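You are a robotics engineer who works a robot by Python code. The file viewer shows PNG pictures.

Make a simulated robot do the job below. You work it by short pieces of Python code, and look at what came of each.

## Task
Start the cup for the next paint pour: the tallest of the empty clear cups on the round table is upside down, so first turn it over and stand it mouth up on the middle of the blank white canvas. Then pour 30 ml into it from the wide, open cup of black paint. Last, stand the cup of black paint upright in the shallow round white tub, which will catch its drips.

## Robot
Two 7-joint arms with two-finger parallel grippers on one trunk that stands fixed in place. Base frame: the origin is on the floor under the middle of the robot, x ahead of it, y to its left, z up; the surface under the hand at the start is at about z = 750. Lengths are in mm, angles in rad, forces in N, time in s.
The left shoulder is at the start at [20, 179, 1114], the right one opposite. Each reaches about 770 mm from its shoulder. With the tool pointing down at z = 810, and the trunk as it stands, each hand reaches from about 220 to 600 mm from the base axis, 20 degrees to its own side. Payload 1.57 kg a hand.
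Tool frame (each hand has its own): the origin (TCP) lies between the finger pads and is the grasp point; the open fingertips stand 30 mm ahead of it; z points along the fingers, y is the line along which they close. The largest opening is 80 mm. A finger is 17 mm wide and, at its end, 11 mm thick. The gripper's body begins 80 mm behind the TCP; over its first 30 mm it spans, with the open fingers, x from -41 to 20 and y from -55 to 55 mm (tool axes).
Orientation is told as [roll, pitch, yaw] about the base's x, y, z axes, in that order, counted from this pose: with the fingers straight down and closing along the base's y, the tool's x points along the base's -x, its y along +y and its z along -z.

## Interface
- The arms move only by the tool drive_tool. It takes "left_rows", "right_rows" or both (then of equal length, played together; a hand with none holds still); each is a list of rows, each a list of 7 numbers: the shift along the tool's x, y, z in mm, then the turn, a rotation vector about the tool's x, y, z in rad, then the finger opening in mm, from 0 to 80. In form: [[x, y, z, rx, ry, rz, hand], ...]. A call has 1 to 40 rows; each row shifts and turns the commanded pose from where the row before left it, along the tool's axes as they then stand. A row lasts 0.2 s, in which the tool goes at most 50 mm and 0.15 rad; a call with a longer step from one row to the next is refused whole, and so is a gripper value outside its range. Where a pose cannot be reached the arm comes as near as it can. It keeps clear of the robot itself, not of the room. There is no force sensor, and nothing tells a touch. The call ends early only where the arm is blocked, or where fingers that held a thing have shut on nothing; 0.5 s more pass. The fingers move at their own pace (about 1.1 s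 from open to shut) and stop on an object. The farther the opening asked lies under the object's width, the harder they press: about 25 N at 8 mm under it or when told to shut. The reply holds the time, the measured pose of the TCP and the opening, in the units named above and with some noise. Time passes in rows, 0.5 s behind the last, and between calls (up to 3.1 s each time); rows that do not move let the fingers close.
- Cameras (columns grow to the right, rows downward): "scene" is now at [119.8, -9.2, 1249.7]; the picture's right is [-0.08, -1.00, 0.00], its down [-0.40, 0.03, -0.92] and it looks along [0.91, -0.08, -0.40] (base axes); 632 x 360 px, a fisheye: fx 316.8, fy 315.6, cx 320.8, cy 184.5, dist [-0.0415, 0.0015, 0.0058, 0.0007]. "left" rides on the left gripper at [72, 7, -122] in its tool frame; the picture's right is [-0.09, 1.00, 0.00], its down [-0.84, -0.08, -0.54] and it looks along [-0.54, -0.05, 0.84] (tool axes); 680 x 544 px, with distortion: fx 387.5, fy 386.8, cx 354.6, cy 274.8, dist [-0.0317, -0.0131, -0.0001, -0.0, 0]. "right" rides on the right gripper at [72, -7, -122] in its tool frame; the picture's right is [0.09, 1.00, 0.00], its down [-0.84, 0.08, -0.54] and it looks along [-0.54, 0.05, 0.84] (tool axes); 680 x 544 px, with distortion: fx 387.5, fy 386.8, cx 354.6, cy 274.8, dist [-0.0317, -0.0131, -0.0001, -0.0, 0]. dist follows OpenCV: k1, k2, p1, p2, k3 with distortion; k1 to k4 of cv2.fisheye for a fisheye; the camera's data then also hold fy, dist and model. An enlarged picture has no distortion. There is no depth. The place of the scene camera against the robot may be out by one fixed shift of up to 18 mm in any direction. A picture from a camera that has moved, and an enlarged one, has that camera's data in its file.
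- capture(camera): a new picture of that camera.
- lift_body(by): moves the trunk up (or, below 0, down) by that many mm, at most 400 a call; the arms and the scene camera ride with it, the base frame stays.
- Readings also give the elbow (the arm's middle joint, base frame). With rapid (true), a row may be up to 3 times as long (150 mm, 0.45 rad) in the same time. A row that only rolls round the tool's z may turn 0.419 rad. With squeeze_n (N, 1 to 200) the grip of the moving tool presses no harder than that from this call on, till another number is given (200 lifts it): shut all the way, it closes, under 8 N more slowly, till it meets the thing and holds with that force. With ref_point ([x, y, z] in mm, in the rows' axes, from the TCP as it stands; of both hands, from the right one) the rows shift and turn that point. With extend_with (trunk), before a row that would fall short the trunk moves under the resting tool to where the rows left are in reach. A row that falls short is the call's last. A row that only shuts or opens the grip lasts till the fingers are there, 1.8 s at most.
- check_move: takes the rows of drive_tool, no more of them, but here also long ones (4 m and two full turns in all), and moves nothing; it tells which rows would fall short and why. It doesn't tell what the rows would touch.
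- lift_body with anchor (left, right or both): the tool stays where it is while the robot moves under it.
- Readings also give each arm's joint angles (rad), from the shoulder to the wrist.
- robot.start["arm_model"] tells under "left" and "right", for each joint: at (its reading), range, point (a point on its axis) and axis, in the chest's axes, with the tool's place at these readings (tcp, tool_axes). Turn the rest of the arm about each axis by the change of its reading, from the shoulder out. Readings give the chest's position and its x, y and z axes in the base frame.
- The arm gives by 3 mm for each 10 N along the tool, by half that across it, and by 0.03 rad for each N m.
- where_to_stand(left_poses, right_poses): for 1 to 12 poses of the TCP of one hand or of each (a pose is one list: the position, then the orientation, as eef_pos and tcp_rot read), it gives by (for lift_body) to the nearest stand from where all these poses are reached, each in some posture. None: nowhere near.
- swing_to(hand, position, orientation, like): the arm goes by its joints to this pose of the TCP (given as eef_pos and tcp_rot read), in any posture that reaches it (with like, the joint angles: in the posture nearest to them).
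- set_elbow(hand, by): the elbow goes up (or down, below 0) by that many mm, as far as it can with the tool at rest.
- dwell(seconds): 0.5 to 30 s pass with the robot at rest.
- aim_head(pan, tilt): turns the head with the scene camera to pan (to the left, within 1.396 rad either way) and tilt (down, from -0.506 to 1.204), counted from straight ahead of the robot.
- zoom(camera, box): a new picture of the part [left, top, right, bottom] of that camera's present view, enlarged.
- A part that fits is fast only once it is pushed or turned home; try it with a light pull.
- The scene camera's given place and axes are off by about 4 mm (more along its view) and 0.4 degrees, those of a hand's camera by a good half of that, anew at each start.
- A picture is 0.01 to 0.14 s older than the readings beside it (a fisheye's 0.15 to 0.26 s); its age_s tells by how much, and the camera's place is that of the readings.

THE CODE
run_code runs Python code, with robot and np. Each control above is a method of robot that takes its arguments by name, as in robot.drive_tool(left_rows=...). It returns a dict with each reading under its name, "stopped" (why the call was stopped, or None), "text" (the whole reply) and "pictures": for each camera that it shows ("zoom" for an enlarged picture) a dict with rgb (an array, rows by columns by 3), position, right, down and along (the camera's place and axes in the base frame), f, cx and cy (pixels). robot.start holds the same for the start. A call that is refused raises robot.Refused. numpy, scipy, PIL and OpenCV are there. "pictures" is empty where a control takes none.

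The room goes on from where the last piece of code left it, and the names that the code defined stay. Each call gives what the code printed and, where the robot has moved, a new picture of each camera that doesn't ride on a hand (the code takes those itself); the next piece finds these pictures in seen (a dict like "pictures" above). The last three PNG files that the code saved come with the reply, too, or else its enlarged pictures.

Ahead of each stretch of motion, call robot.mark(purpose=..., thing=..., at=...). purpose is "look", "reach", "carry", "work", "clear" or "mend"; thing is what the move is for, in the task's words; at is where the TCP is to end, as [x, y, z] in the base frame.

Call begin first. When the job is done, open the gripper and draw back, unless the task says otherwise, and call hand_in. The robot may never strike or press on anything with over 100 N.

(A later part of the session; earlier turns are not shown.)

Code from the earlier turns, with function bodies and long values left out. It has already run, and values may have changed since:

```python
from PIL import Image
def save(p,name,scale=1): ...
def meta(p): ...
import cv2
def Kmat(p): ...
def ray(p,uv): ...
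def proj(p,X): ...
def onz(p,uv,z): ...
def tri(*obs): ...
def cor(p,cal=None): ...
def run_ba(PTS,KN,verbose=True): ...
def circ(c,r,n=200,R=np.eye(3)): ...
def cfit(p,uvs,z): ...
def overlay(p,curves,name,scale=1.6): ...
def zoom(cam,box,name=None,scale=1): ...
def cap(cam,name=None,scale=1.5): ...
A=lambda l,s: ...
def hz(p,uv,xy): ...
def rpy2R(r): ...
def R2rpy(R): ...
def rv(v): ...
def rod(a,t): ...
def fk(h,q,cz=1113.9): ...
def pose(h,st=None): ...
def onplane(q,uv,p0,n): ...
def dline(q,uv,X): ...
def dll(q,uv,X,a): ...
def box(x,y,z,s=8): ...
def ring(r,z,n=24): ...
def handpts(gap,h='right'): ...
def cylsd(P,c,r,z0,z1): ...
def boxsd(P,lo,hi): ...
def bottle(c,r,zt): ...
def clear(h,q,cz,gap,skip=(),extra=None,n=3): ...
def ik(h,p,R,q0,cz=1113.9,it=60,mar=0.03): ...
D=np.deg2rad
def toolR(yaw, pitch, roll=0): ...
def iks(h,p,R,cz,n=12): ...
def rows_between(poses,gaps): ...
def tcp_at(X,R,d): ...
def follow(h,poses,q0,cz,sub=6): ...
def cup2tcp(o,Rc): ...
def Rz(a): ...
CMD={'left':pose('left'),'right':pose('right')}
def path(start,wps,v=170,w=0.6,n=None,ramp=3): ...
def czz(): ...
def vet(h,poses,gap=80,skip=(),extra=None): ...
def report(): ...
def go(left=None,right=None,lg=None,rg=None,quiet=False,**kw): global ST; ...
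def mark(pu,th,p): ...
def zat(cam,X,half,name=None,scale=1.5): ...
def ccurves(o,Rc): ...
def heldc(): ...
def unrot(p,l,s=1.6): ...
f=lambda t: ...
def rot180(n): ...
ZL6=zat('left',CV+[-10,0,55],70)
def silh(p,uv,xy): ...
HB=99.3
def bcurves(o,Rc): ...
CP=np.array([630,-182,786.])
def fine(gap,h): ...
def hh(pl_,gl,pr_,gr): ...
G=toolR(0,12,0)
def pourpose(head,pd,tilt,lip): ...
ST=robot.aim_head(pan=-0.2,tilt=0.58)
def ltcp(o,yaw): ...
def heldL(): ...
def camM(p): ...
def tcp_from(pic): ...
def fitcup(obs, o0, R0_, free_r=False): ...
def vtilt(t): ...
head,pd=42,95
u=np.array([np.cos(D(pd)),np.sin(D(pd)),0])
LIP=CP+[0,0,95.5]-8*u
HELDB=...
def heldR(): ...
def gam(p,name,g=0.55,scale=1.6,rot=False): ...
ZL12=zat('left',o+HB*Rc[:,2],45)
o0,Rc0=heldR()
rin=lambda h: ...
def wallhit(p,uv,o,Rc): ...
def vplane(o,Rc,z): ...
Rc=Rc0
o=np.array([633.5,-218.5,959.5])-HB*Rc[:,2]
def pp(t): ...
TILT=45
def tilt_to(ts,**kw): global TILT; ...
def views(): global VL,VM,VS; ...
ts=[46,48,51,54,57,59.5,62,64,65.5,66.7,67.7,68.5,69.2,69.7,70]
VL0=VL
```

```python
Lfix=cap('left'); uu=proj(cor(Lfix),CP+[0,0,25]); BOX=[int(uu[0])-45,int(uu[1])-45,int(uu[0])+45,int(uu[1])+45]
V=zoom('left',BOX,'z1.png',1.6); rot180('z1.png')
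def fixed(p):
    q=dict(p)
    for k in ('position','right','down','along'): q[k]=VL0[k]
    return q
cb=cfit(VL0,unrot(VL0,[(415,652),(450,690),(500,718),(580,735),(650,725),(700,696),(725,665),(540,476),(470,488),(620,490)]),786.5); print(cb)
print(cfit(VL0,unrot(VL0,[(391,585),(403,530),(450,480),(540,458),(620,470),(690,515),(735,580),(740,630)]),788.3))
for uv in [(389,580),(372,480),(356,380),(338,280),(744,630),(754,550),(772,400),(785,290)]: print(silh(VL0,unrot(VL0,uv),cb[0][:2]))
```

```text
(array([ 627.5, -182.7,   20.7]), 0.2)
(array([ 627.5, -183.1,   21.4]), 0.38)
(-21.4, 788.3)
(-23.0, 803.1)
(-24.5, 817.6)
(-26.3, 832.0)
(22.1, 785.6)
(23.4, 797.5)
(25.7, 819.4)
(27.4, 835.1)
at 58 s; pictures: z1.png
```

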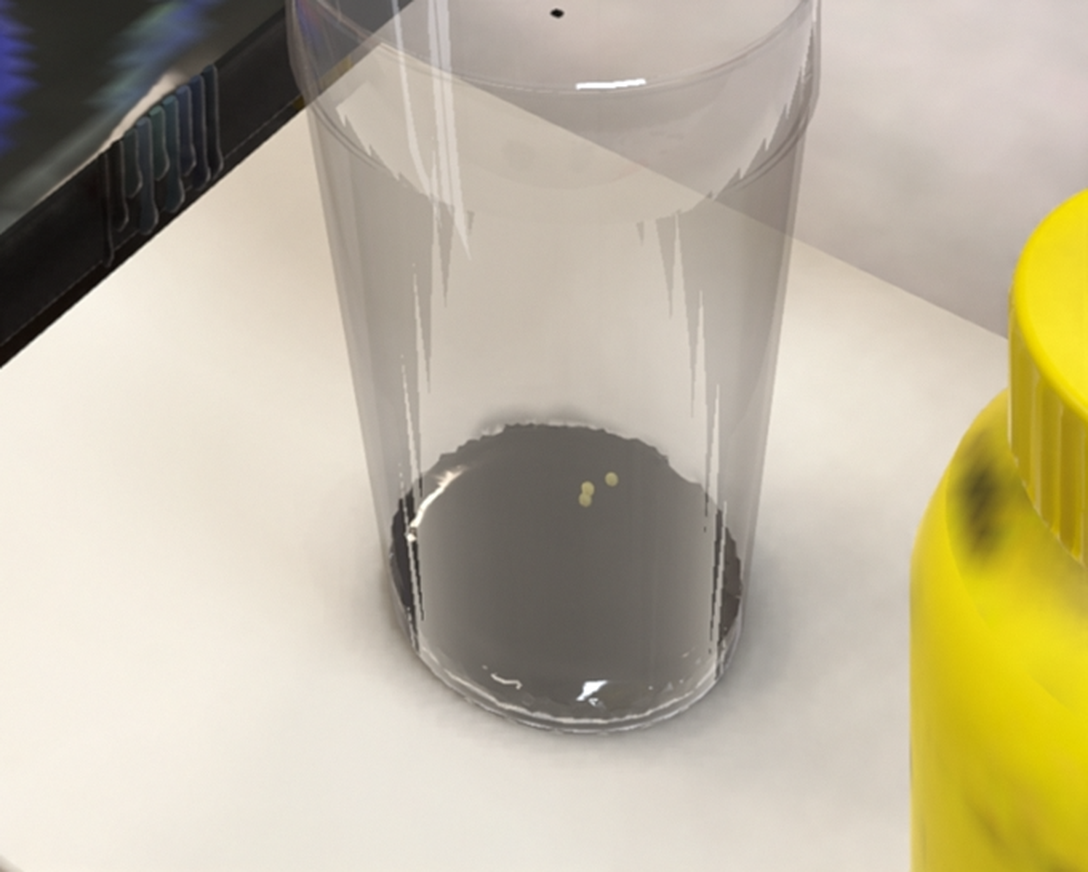

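```python
from scipy.ndimage import map_coordinates
C0=np.array([627.3,-183.0,786.3]); rci=lambda h:20.6+0.113*h
def vol(h,h0=1.7): return np.pi/3/0.113*(rci(h)**3-rci(h0)**3)/1000
def level(p):
    q=cor(fixed(p)); g=cv2.GaussianBlur(p['rgb'].astype(np.float32).mean(2),(0,0),1.0); a0=np.arctan2(*(C0-q['position'])[1::-1]); hs=np.arange(1,45,0.1); out=[]
    for a in a0+D(np.linspace(-42,42,22)):
        X=C0+np.stack([rci(hs)*np.cos(a),rci(hs)*np.sin(a),hs],1); uv=proj(q,X); v=map_coordinates(g,uv.T[::-1],order=1)
        th=(np.percentile(v[:50],30)+np.percentile(v,90))/2; br=np.convolve((v>th).astype(float),np.ones(30),'valid')>=29
        out.append(hs[np.argmax(br)] if br.any() else np.nan)
    return np.nanmedian(out),np.array(out)
print(level(V),vol(level(V)[0]))
def pp(t): return pourpose(head,pd,t,LIP+np.interp(t,[45,65,73,75.5],[0,3,3,8])*u+[0,0,np.interp(t,[45,50,55,60,65,70,75,80,90],[52,43,36,29,23,18,15,14,14])])
def meas():
    global V
    V=zoom('left',BOX); h,_=level(V); print('   level',round(h,1),'ml',round(vol(h),1)); return vol(h)
meas()
tilt_to([73.5,74,74.5,75,75.5,76]); meas()
VM=zat('left',CP+[0,-15,125],55); gam(VM,'z2.png',0.6,1.3,True); meas()
def showlevel(name):
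    h=level(V)[0]; overlay(fixed(V),[circ(C0+[0,0,x],rci(x)) for x in (1.7,h)],name); rot180(name)
showlevel('z1.png')
```

```text
(np.float64(7.600000000000006), array([6.7, 7.8, 8.2, 8.1, 8. , 7.5, 7.6, 7.9, 7.6, 7.6, 7.5, 7.3, 7.6, 7.6, 7.8, 7.9, 6.7, 6.9, 6.9, 6.9, 6.6, 6.6])) 8.272749346199145
   level 7.8 ml 8.5
t 63.8 tilt 76 gap 61.7 None
   level 8.9 ml 10.2
   level 10.3 ml 12.2
at 66 s; pictures: scene, z2.png, z1.png
```

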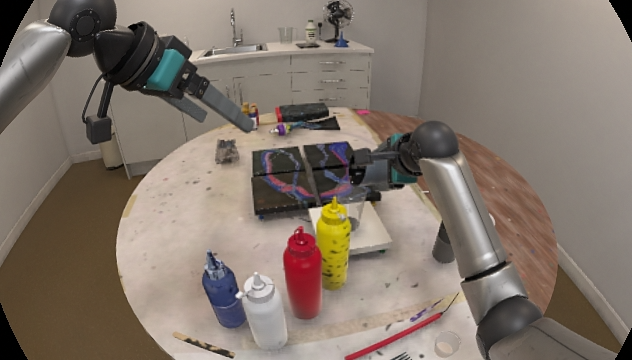

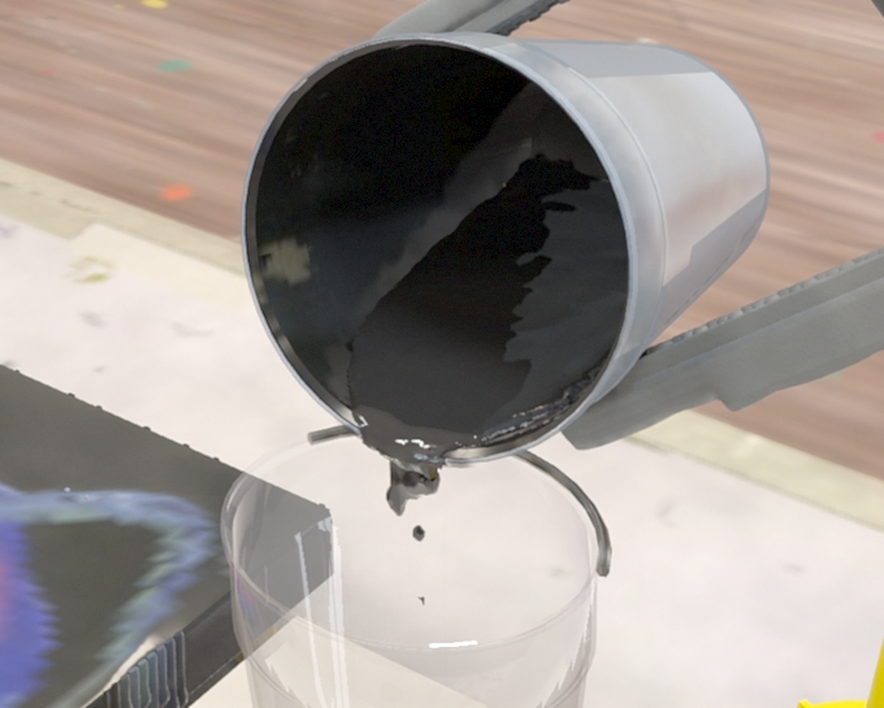

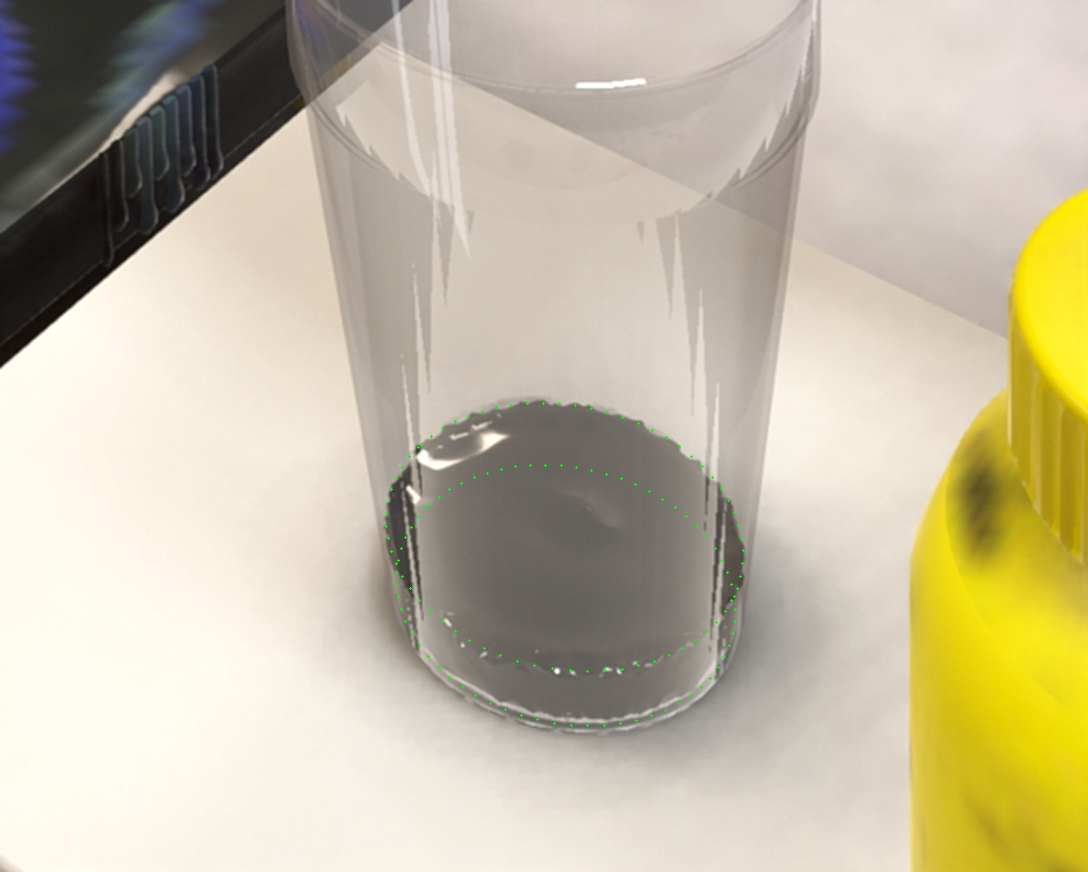

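```python
def vol(h,h0=2.3): return np.pi/3/0.113*(rci(h)**3-rci(h0)**3)/1000
def tipback(): tilt_to([TILT-2.5,TILT-6.5,TILT-11,TILT-15.5,TILT-19,TILT-21])
v=meas()
if v<21:
    tilt_to([76.5,77,77.5,78,78.5]); v=meas()
    VM=zat('left',CP+[0,-15,125],55); gam(VM,'z2.png',0.6,1.3,True); v=meas()
if v>28: tipback(); meas()
showlevel('z1.png')
```

```text
level 12.6 ml 14.9
t 70.8 tilt 78.5 gap 61.7 None
   level 13.8 ml 16.6
   level 15.1 ml 18.7
at 73 s; pictures: scene, z2.png, z1.png
```

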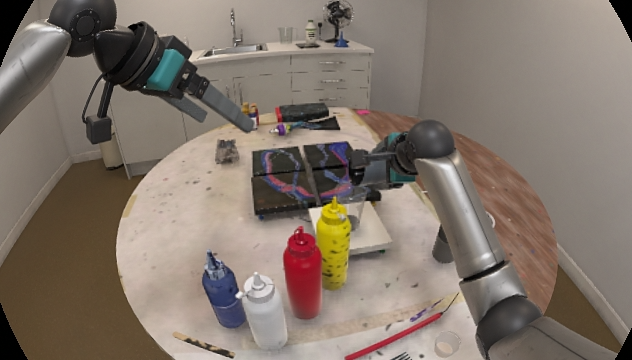

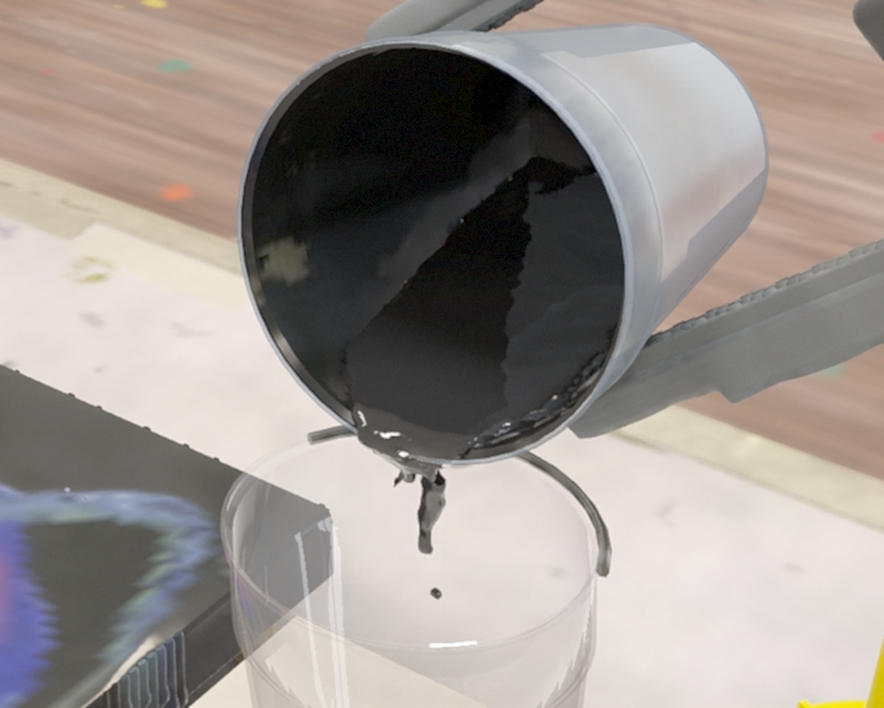

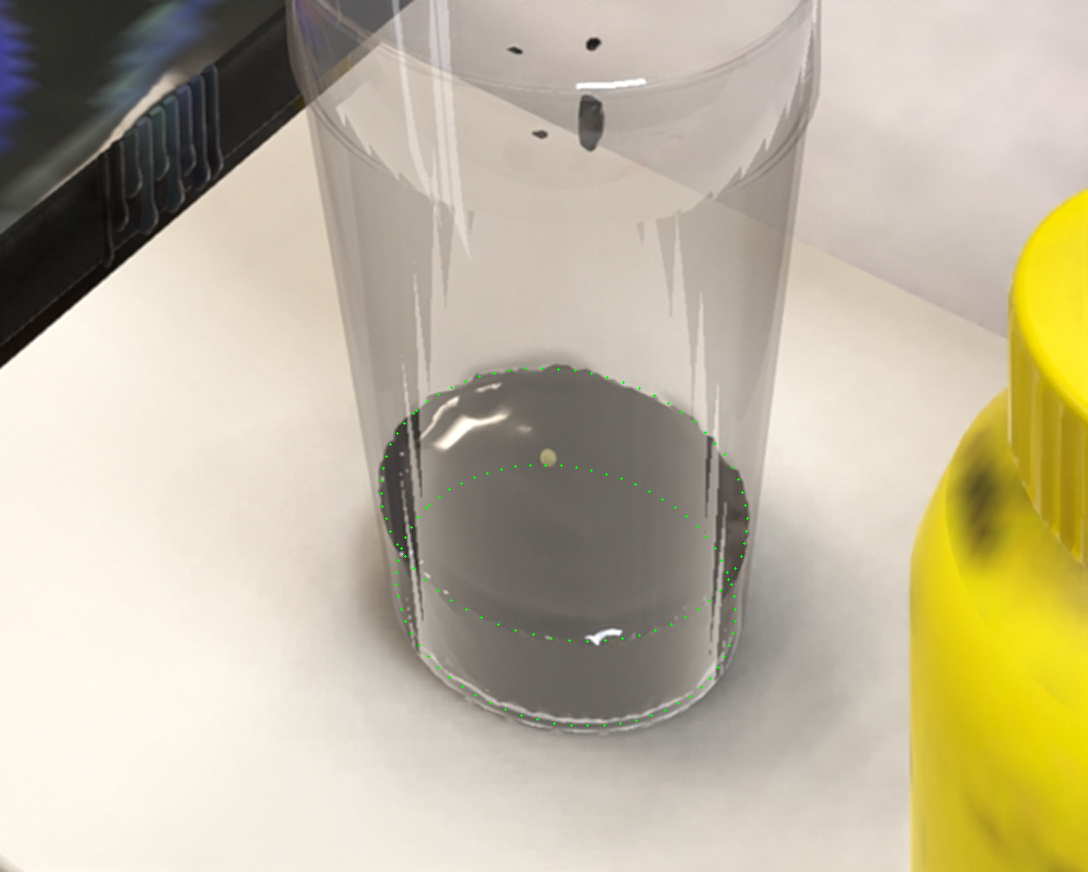

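```python
v=meas()
if v<26: tilt_to([79,79.5,80,80.5,81,81.5])
hist=[]
for i in range(40):
    v=meas(); hist.append(v)
    if v>=29.5: break
    if len(hist)>=6 and hist[-1]-hist[-5]<0.6 and TILT<85:
        tilt_to([TILT+0.4,TILT+0.8,TILT+1.2]); hist=[]
tipback(); meas()
VM=zat('left',CP+[0,-15,125],55); gam(VM,'z2.png',0.6,1.3,True)
meas(); showlevel('z1.png')
```

```text
level 17.8 ml 23.0
t 77.8 tilt 81.5 gap 61.6 None
   level 19.1 ml 25.1
   level 19.3 ml 25.4
   level 20.0 ml 26.6
   level 20.1 ml 26.7
   level 20.3 ml 27.1
   level 21.2 ml 28.5
   level 21.3 ml 28.7
   level 21.4 ml 28.8
   level 21.5 ml 29.1
   level 22.4 ml 30.5
t 82.7 tilt 60.5 gap 61.6 None
   level 22.6 ml 30.8
   level 22.8 ml 31.3
at 85 s; pictures: scene, z2.png, z1.png
```

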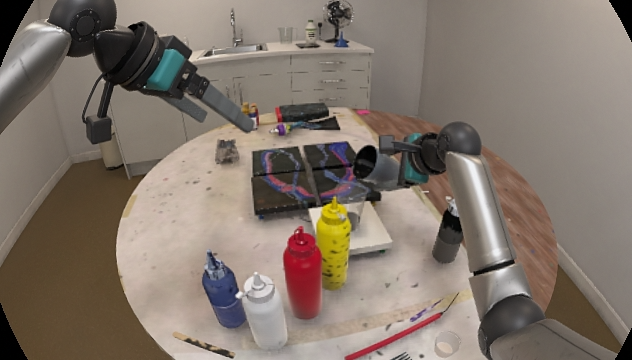

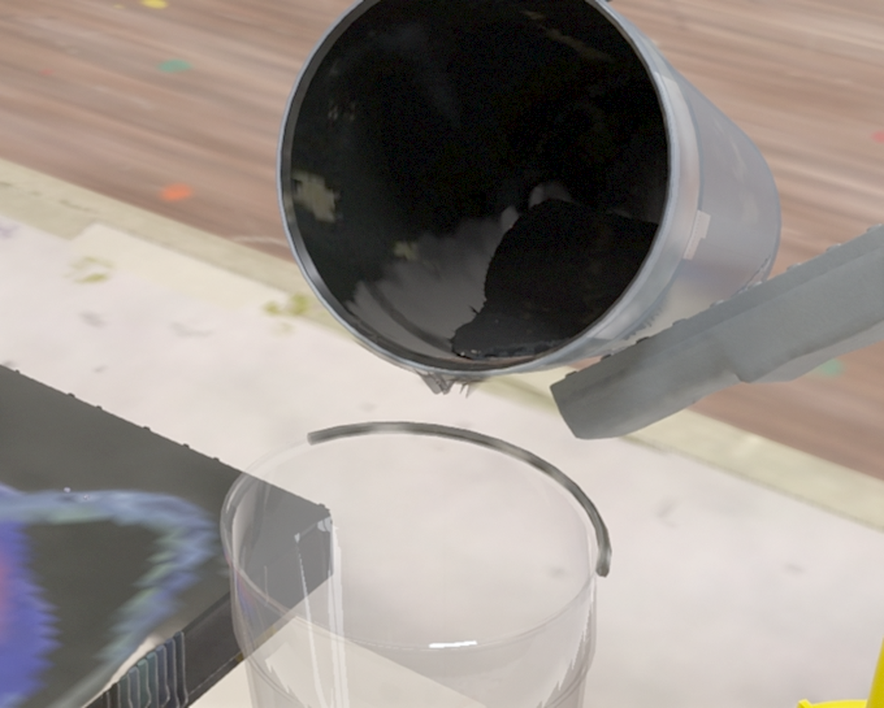

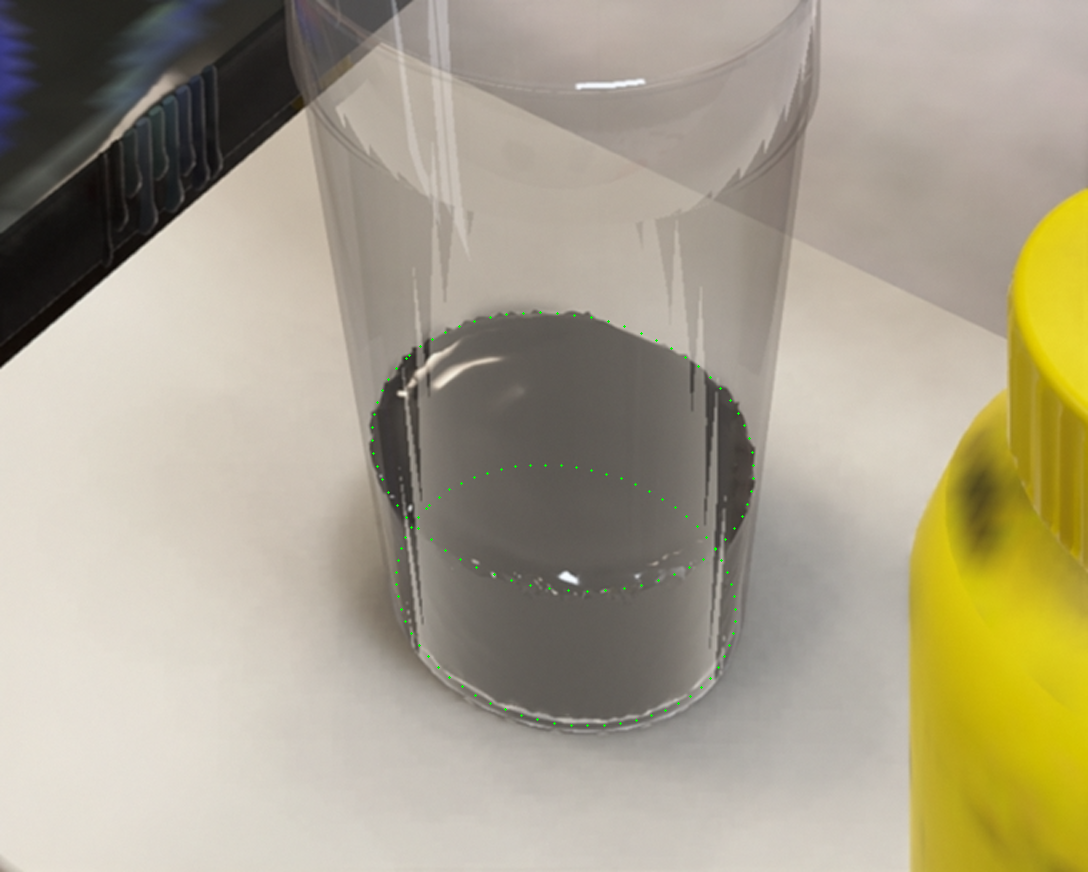

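```python
meas()
VM=zat('left',CP+[0,-15,135],55); gam(VM,'z2.png',0.6,1.3,True)
VS=zat('scene',CP+[0,-20,80],50,'z3.png',1.5)
TUB=np.array([582,-512,750.])
w=[pp(45),pourpose(head,pd,16,LIP+[0,-8,135]),cup2tcp(np.array([620,-310,958.]),Rz(24)),cup2tcp(np.array([603,-420,955.]),Rz(3)),cup2tcp(np.array([585,-503,890.]),Rz(-9)),cup2tcp(TUB+[0,0,48],Rz(-10))]
pr=path(CMD['right'],w,v=140,w=0.42,ramp=4); vet('right',pr,62,('bcup',),HELDB)
print([round(float(np.degrees(np.arccos(np.clip((R@G.T)[2,2],-1,1)))),1) for p,R in pr])
```

```text
level 23.1 ml 31.7
right 30 rows; max step 27.1 0.081 ikerr 0.0 q [ 0.53  0.3   0.74  1.11  0.94 -0.7   2.03] [((9.4, 1), ('fing', 'ccup')), ((17.6, 0), ('held', 'ccup')), ((19.8, 29), ('held', 'tub')), ((48.8, 29), ('held', 'table')), ((50.3, 27), ('body', 'blackb'))]
   every row is in reach
[59.3, 57.0, 53.5, 48.9, 44.2, 39.6, 35.0, 30.3, 25.7, 21.1, 16.6, 12.4, 8.6, 5.4, 2.7, 0.7, 0.5, 0.9, 0.8, 0.4, 0.0, 0.2, 0.2, 0.1, 0.0, 0.0, 0.0, 0.0, 0.0, 0.0]
at 91 s; pictures: scene, z2.png, z3.png
```

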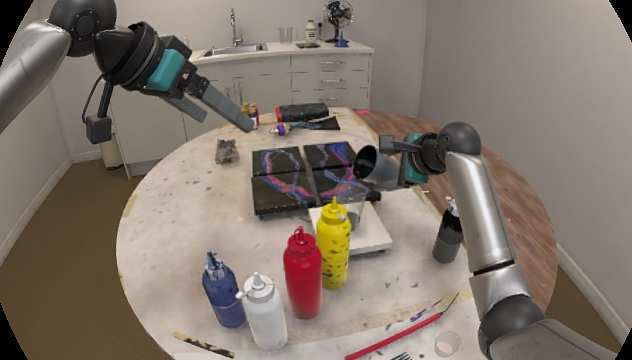

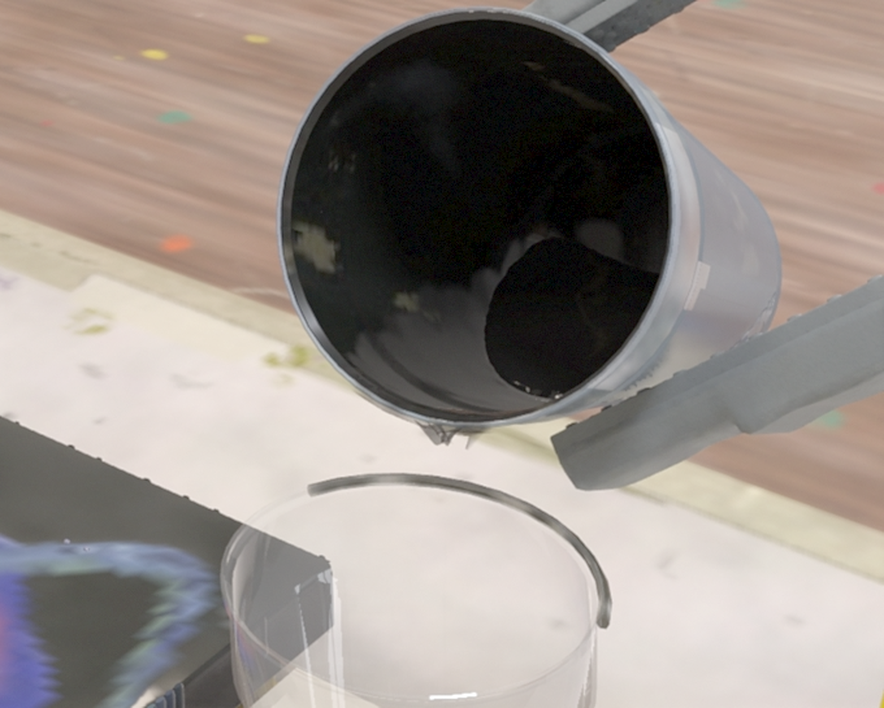

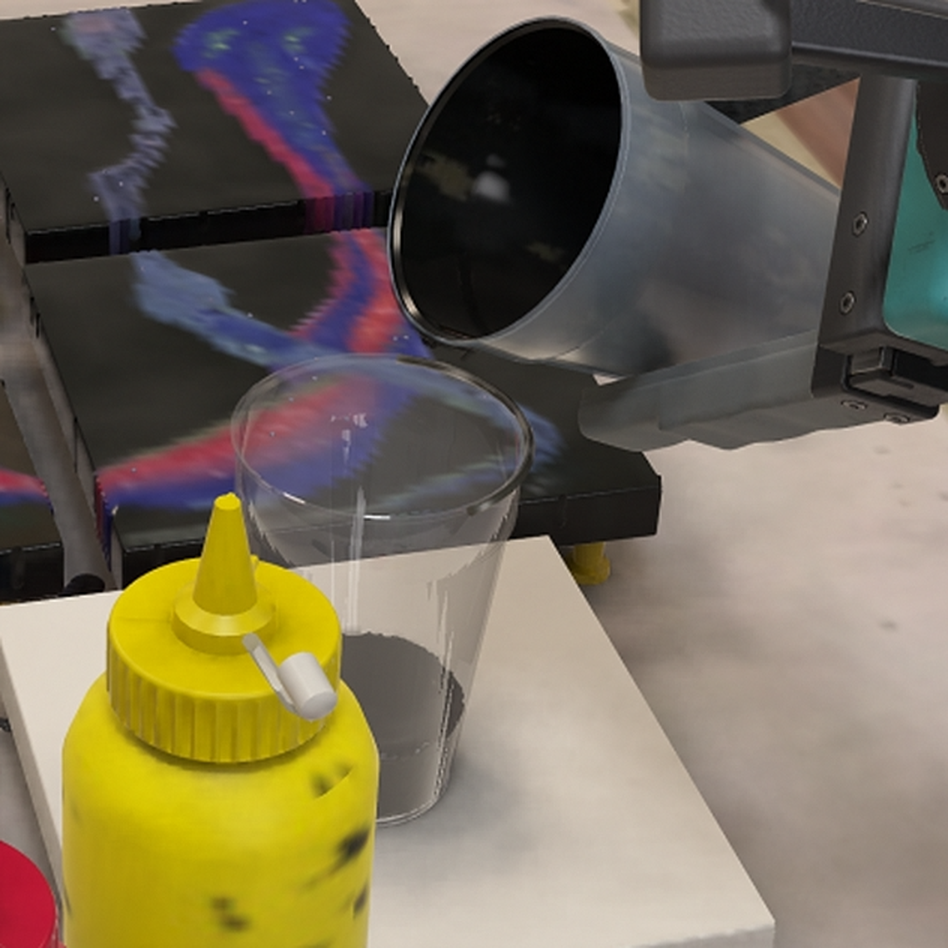

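```python
o0,Rc0=heldR()
rimp=unrot(VM,[(470,7),(380,30),(305,110),(278,210),(298,310),(360,390),(450,425),(550,410),(635,340),(672,230),(655,120),(580,35)],1.3)
o,Rc,e_=fitcup([(VM,rimp,HB,37.7)],o0,Rc0); o=o+HB*Rc[:,2]-HB*Rc0[:,2]
print('left in the black cup',[vplane(o,Rc0,wallhit(VM,uv,o,Rc0)[0][2]).round(1) for uv in unrot(VM,[(540,240),(502,275),(486,320),(492,360),(520,390)],1.3)])
mark('carry','the wide, open cup of black paint',pr[-1][0])
go(right=pr)
ST=robot.aim_head(pan=-0.55,tilt=0.62)
tubc=[circ(TUB+[0,0,29],45.5),circ(TUB,37.5)]
R10=cap('right'); overlay(R10,tubc+bcurves(*heldR())[::6],'z1.png')
Z30=zat('scene',TUB+[0,0,60],40); overlay(Z30,tubc+bcurves(*heldR())[::6],'z2.png')
ZL13=zat('left',TUB+[0,0,60],60); overlay(ZL13,tubc+bcurves(*heldR())[::6],'z3.png'); rot180('z3.png')
```

```text
left in the black cup [np.float64(22.8), np.float64(22.7), np.float64(19.0), np.float64(17.9), np.float64(20.6)]
left [ 510.5   44.4 1111.7] err [ 1.5 -1.5  0.4] [-0.    -0.     0.002] gap 80.2 q [1.738, 0.714, -1.297, 1.723, 1.515, -1.18, 0.335] elbow [254.1, 351.1, 1162.7]
right [ 565.8 -511.3  849.3] err [-3.5 -1.5  0. ] [ 0.002 -0.003 -0.002] gap 61.2 q [0.517, 0.304, 0.744, 1.117, 0.942, -0.703, 2.03] elbow [175.2, -284.0, 888.8]
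t 97.5 chest [0.2, -0.9, 1113.2] stopped None
at 99 s; pictures: scene, z1.png, z2.png, z3.png
```

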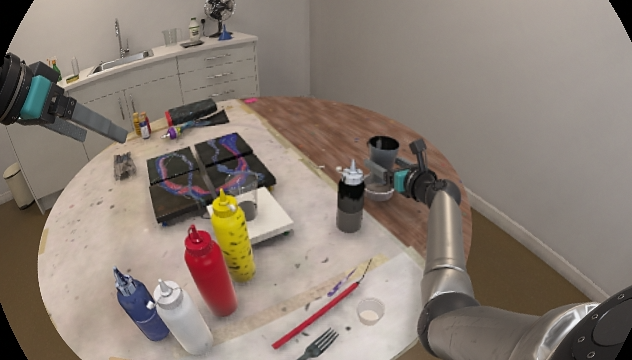

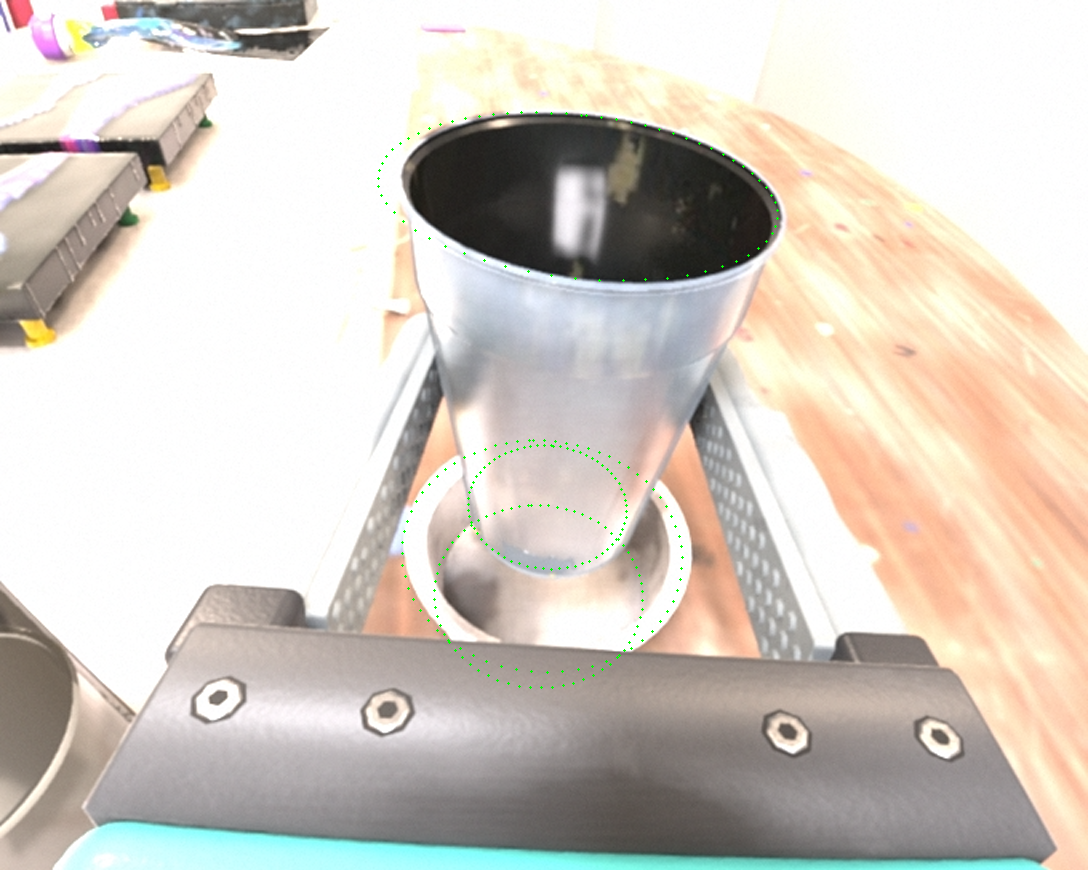

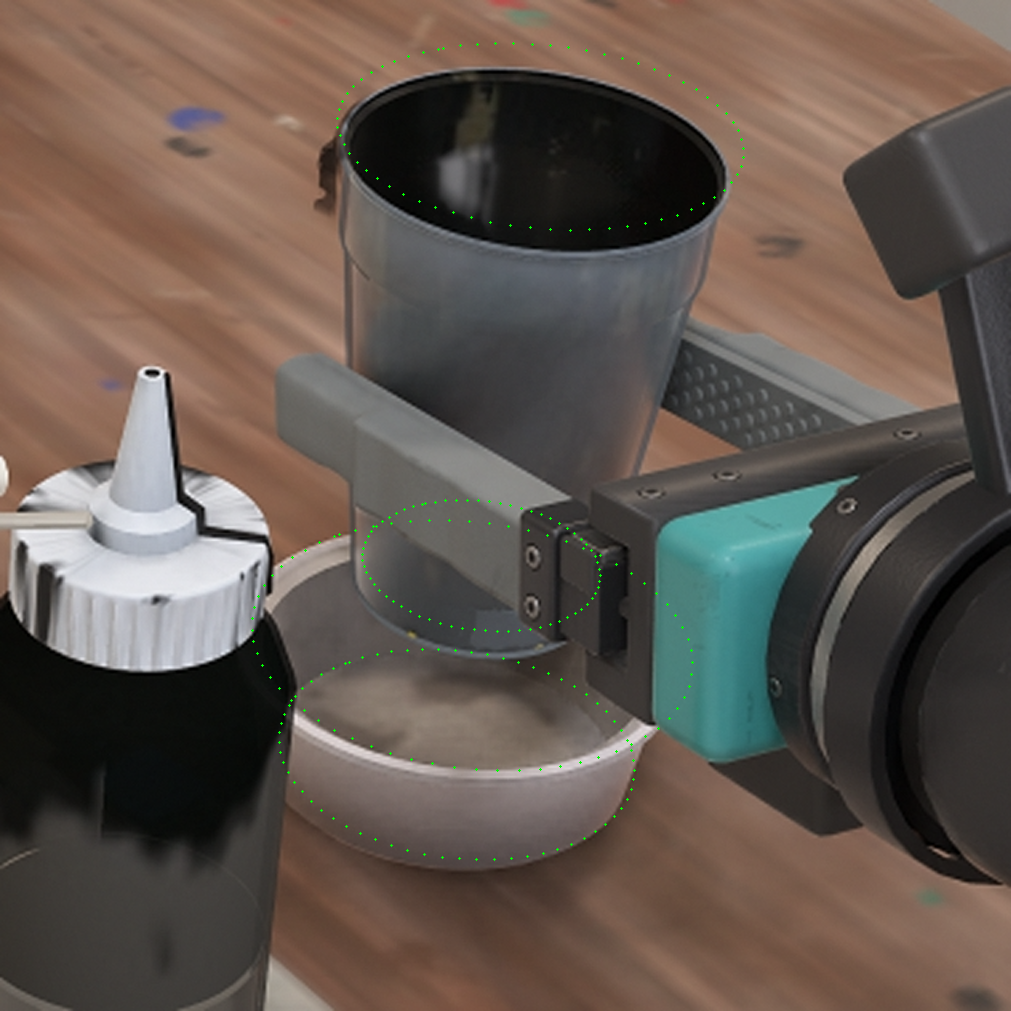

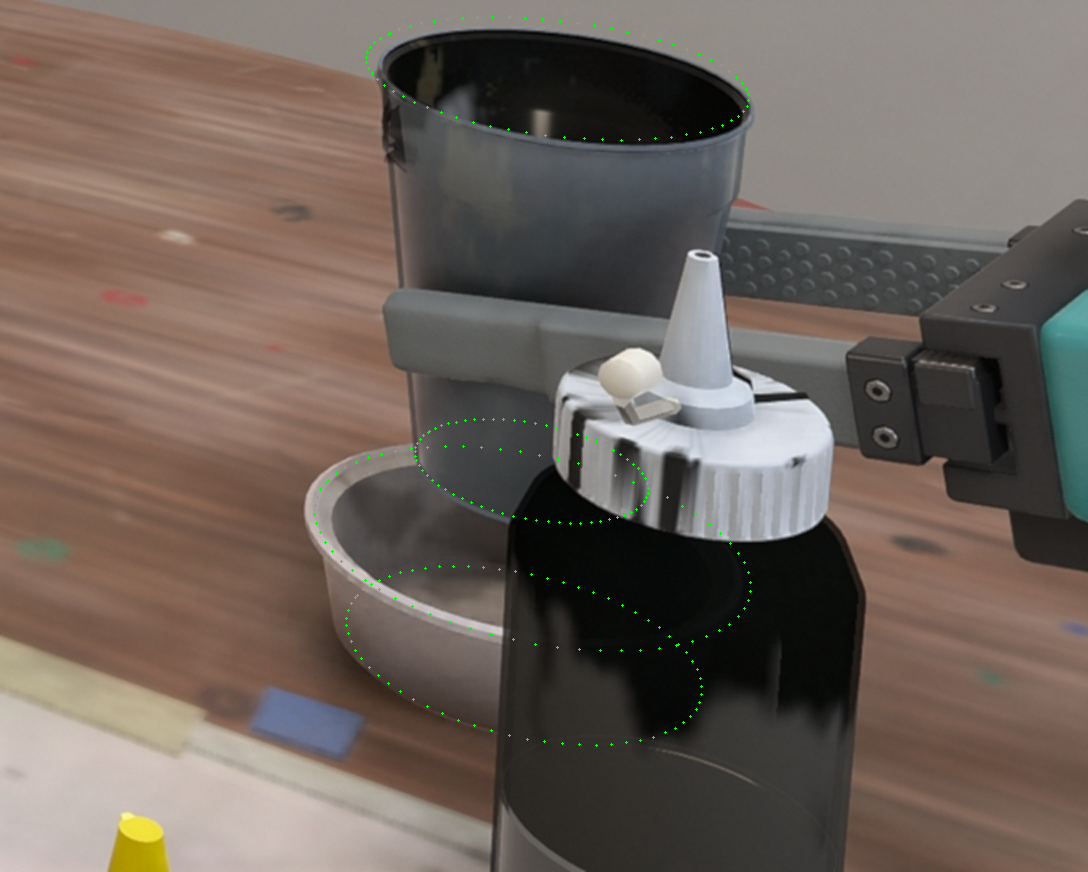

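```python
zs=[44,37,29,21,14,9,5.5,3.5,2.3]
pr=[cup2tcp(TUB+[min(3,(48-z)/6),0,z],Rz(-10)) for z in zs]
vet('right',pr,76,('bcup',))
mark('carry','the wide, open cup of black paint',pr[-1][0])
go(right=pr)
R11=cap('right'); Image.fromarray(np.hstack([R10['rgb'][40:420,190:530],R11['rgb'][40:420,190:530]])).resize((1360,760),Image.LANCZOS).save('z1.png')
Z31=zat('scene',TUB+[0,0,45],36,'z2.png')
ZL14=zat('left',TUB+[0,0,60],60,'z3.png'); rot180('z3.png')
```

```text
right 9 rows; max step 8.1 0.0 ikerr 0.1 q [ 0.55  0.32  0.76  0.89  1.14 -0.62  1.75] [((10.1, 8), ('fing', 'tub')), ((29.7, 8), ('body', 'table')), ((30.1, 8), ('fore', 'sm1')), ((35.7, 8), ('wrist', 'sm1')), ((39.1, 8), ('fing', 'table'))]
   every row is in reach
left [ 510.3   44.6 1111.8] err [ 1.3 -1.3  0.5] [ 0.001 -0.     0.003] gap 80.2 q [1.738, 0.714, -1.297, 1.723, 1.513, -1.18, 0.335] elbow [254.1, 351.1, 1162.7]
right [ 569.9 -511.7  805.8] err [-2.4 -1.9  2.2] [ 0.002 -0.004  0.002] gap 61.2 q [0.545, 0.319, 0.768, 0.904, 1.14, -0.63, 1.751] elbow [177.6, -289.0, 892.3]
t 100.9 chest [-0.0, -0.7, 1113.3] stopped None
at 101 s; pictures: scene, z1.png, z2.png, z3.png
```

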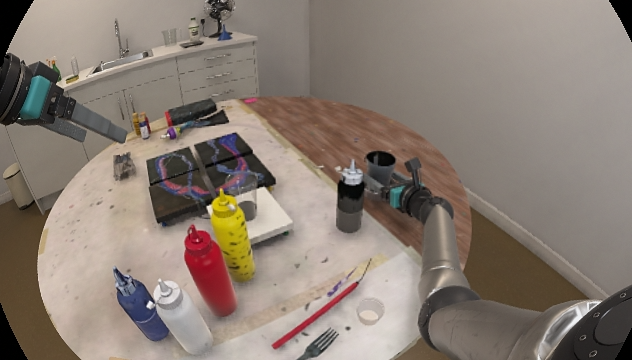

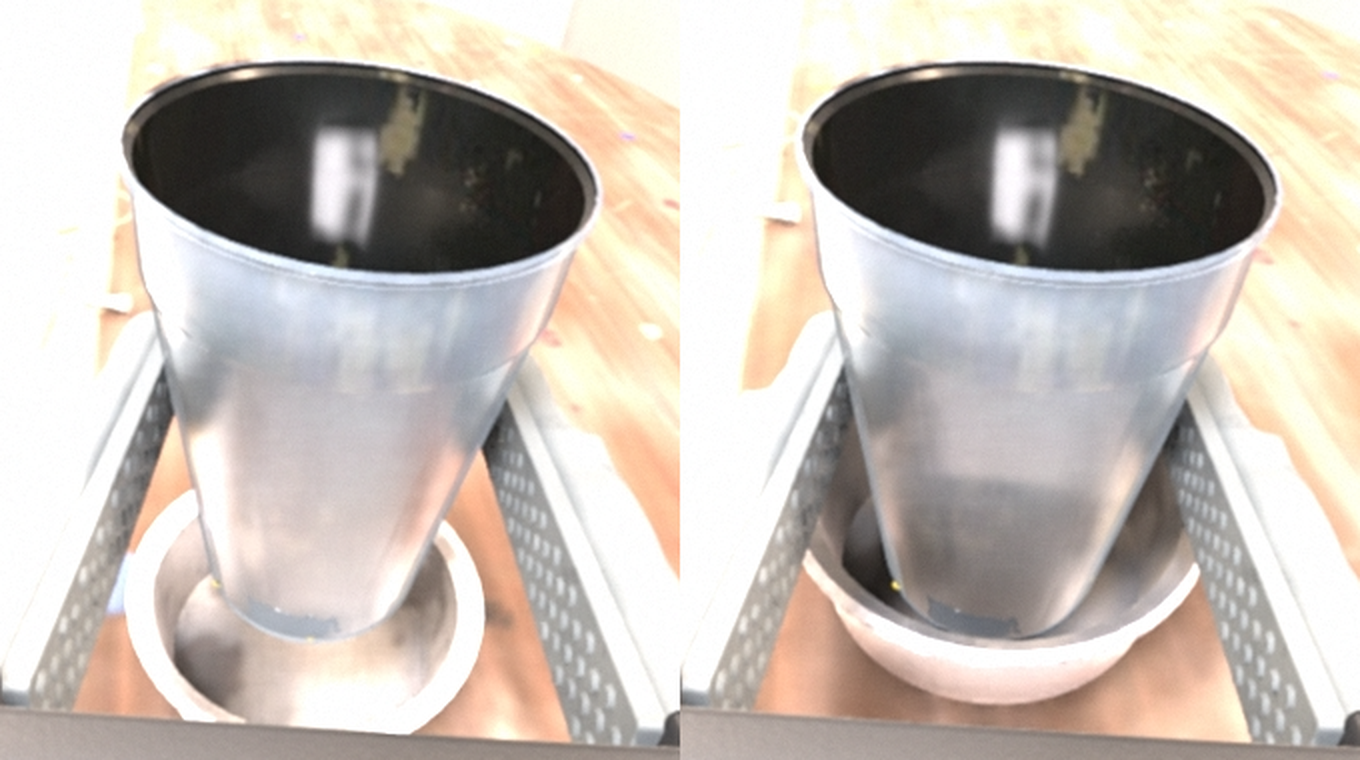

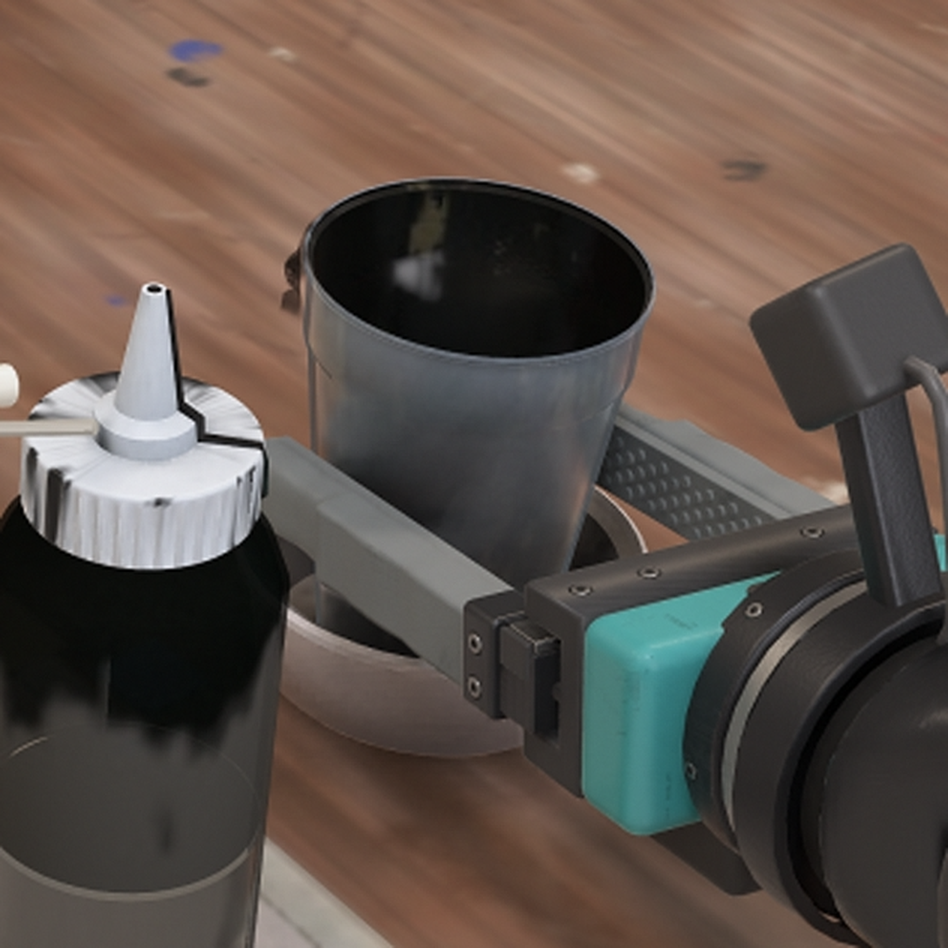

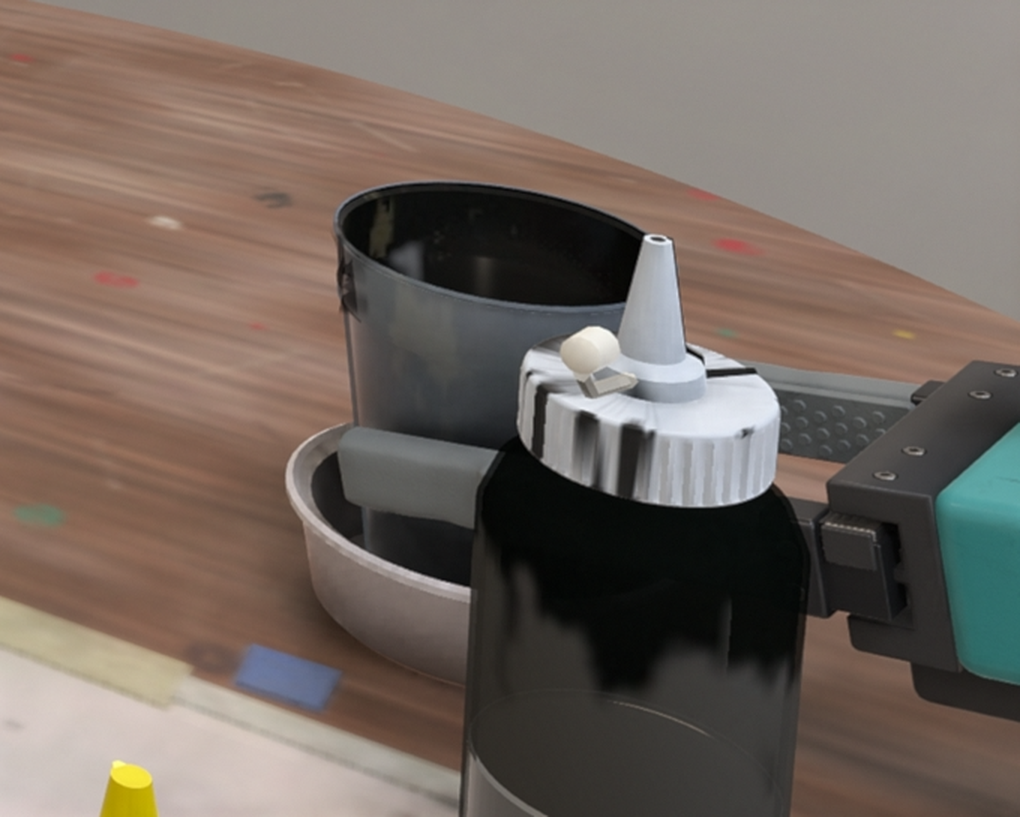

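```python
p0,R0c=CMD['right']; eT=toolR(-10,0)[:,2]
w=[(p0-40*eT+[0,0,12],R0c),(p0-85*eT+[0,0,55],R0c),(p0-130*eT+[0,-10,150],toolR(-10,20))]
pr=path(CMD['right'],w,v=130,ramp=3); vet('right',pr,80,('bcup',))
mark('clear','the wide, open cup of black paint',pr[-1][0])
go(right=[CMD['right']]*2+pr,rg=[68,80]+[80]*len(pr))
Z32=zat('scene',TUB+[0,0,45],36,'z1.png')
Z33=zat('scene',CP+[0,-30,30],60,'z2.png')
L9=cap('left','z3.png'); rot180('z3.png'); meas()
```

```text
right 11 rows; max step 23.4 0.036 ikerr 0.0 q [ 0.29  0.34  0.84  1.88  0.7  -1.28  2.62] [((11.2, 0), ('fing', 'tub')), ((29.2, 0), ('fore', 'sm1')), ((29.2, 1), ('wrist', 'sm1')), ((30.9, 0), ('body', 'table')), ((40.2, 0), ('fing', 'table'))]
   every row is in reach
left [ 510.5   44.3 1111.7] err [ 1.5 -1.6  0.4] [-0.002 -0.002  0.001] gap 80.2 q [1.738, 0.714, -1.297, 1.723, 1.515, -1.182, 0.335] elbow [254.1, 351.1, 1162.7]
right [ 441.5 -498.9  954.1] err [-2.7 -1.7  0.5] [ 0.001  0.005 -0.003] gap 79.9 q [0.286, 0.342, 0.845, 1.888, 0.696, -1.29, 2.625] elbow [110.1, -296.2, 863.8]
t 104.9 chest [-0.1, 0.0, 1113.7] stopped None
   level 23.7 ml 32.8
at 105 s; pictures: scene, z1.png, z2.png, z3.png
```

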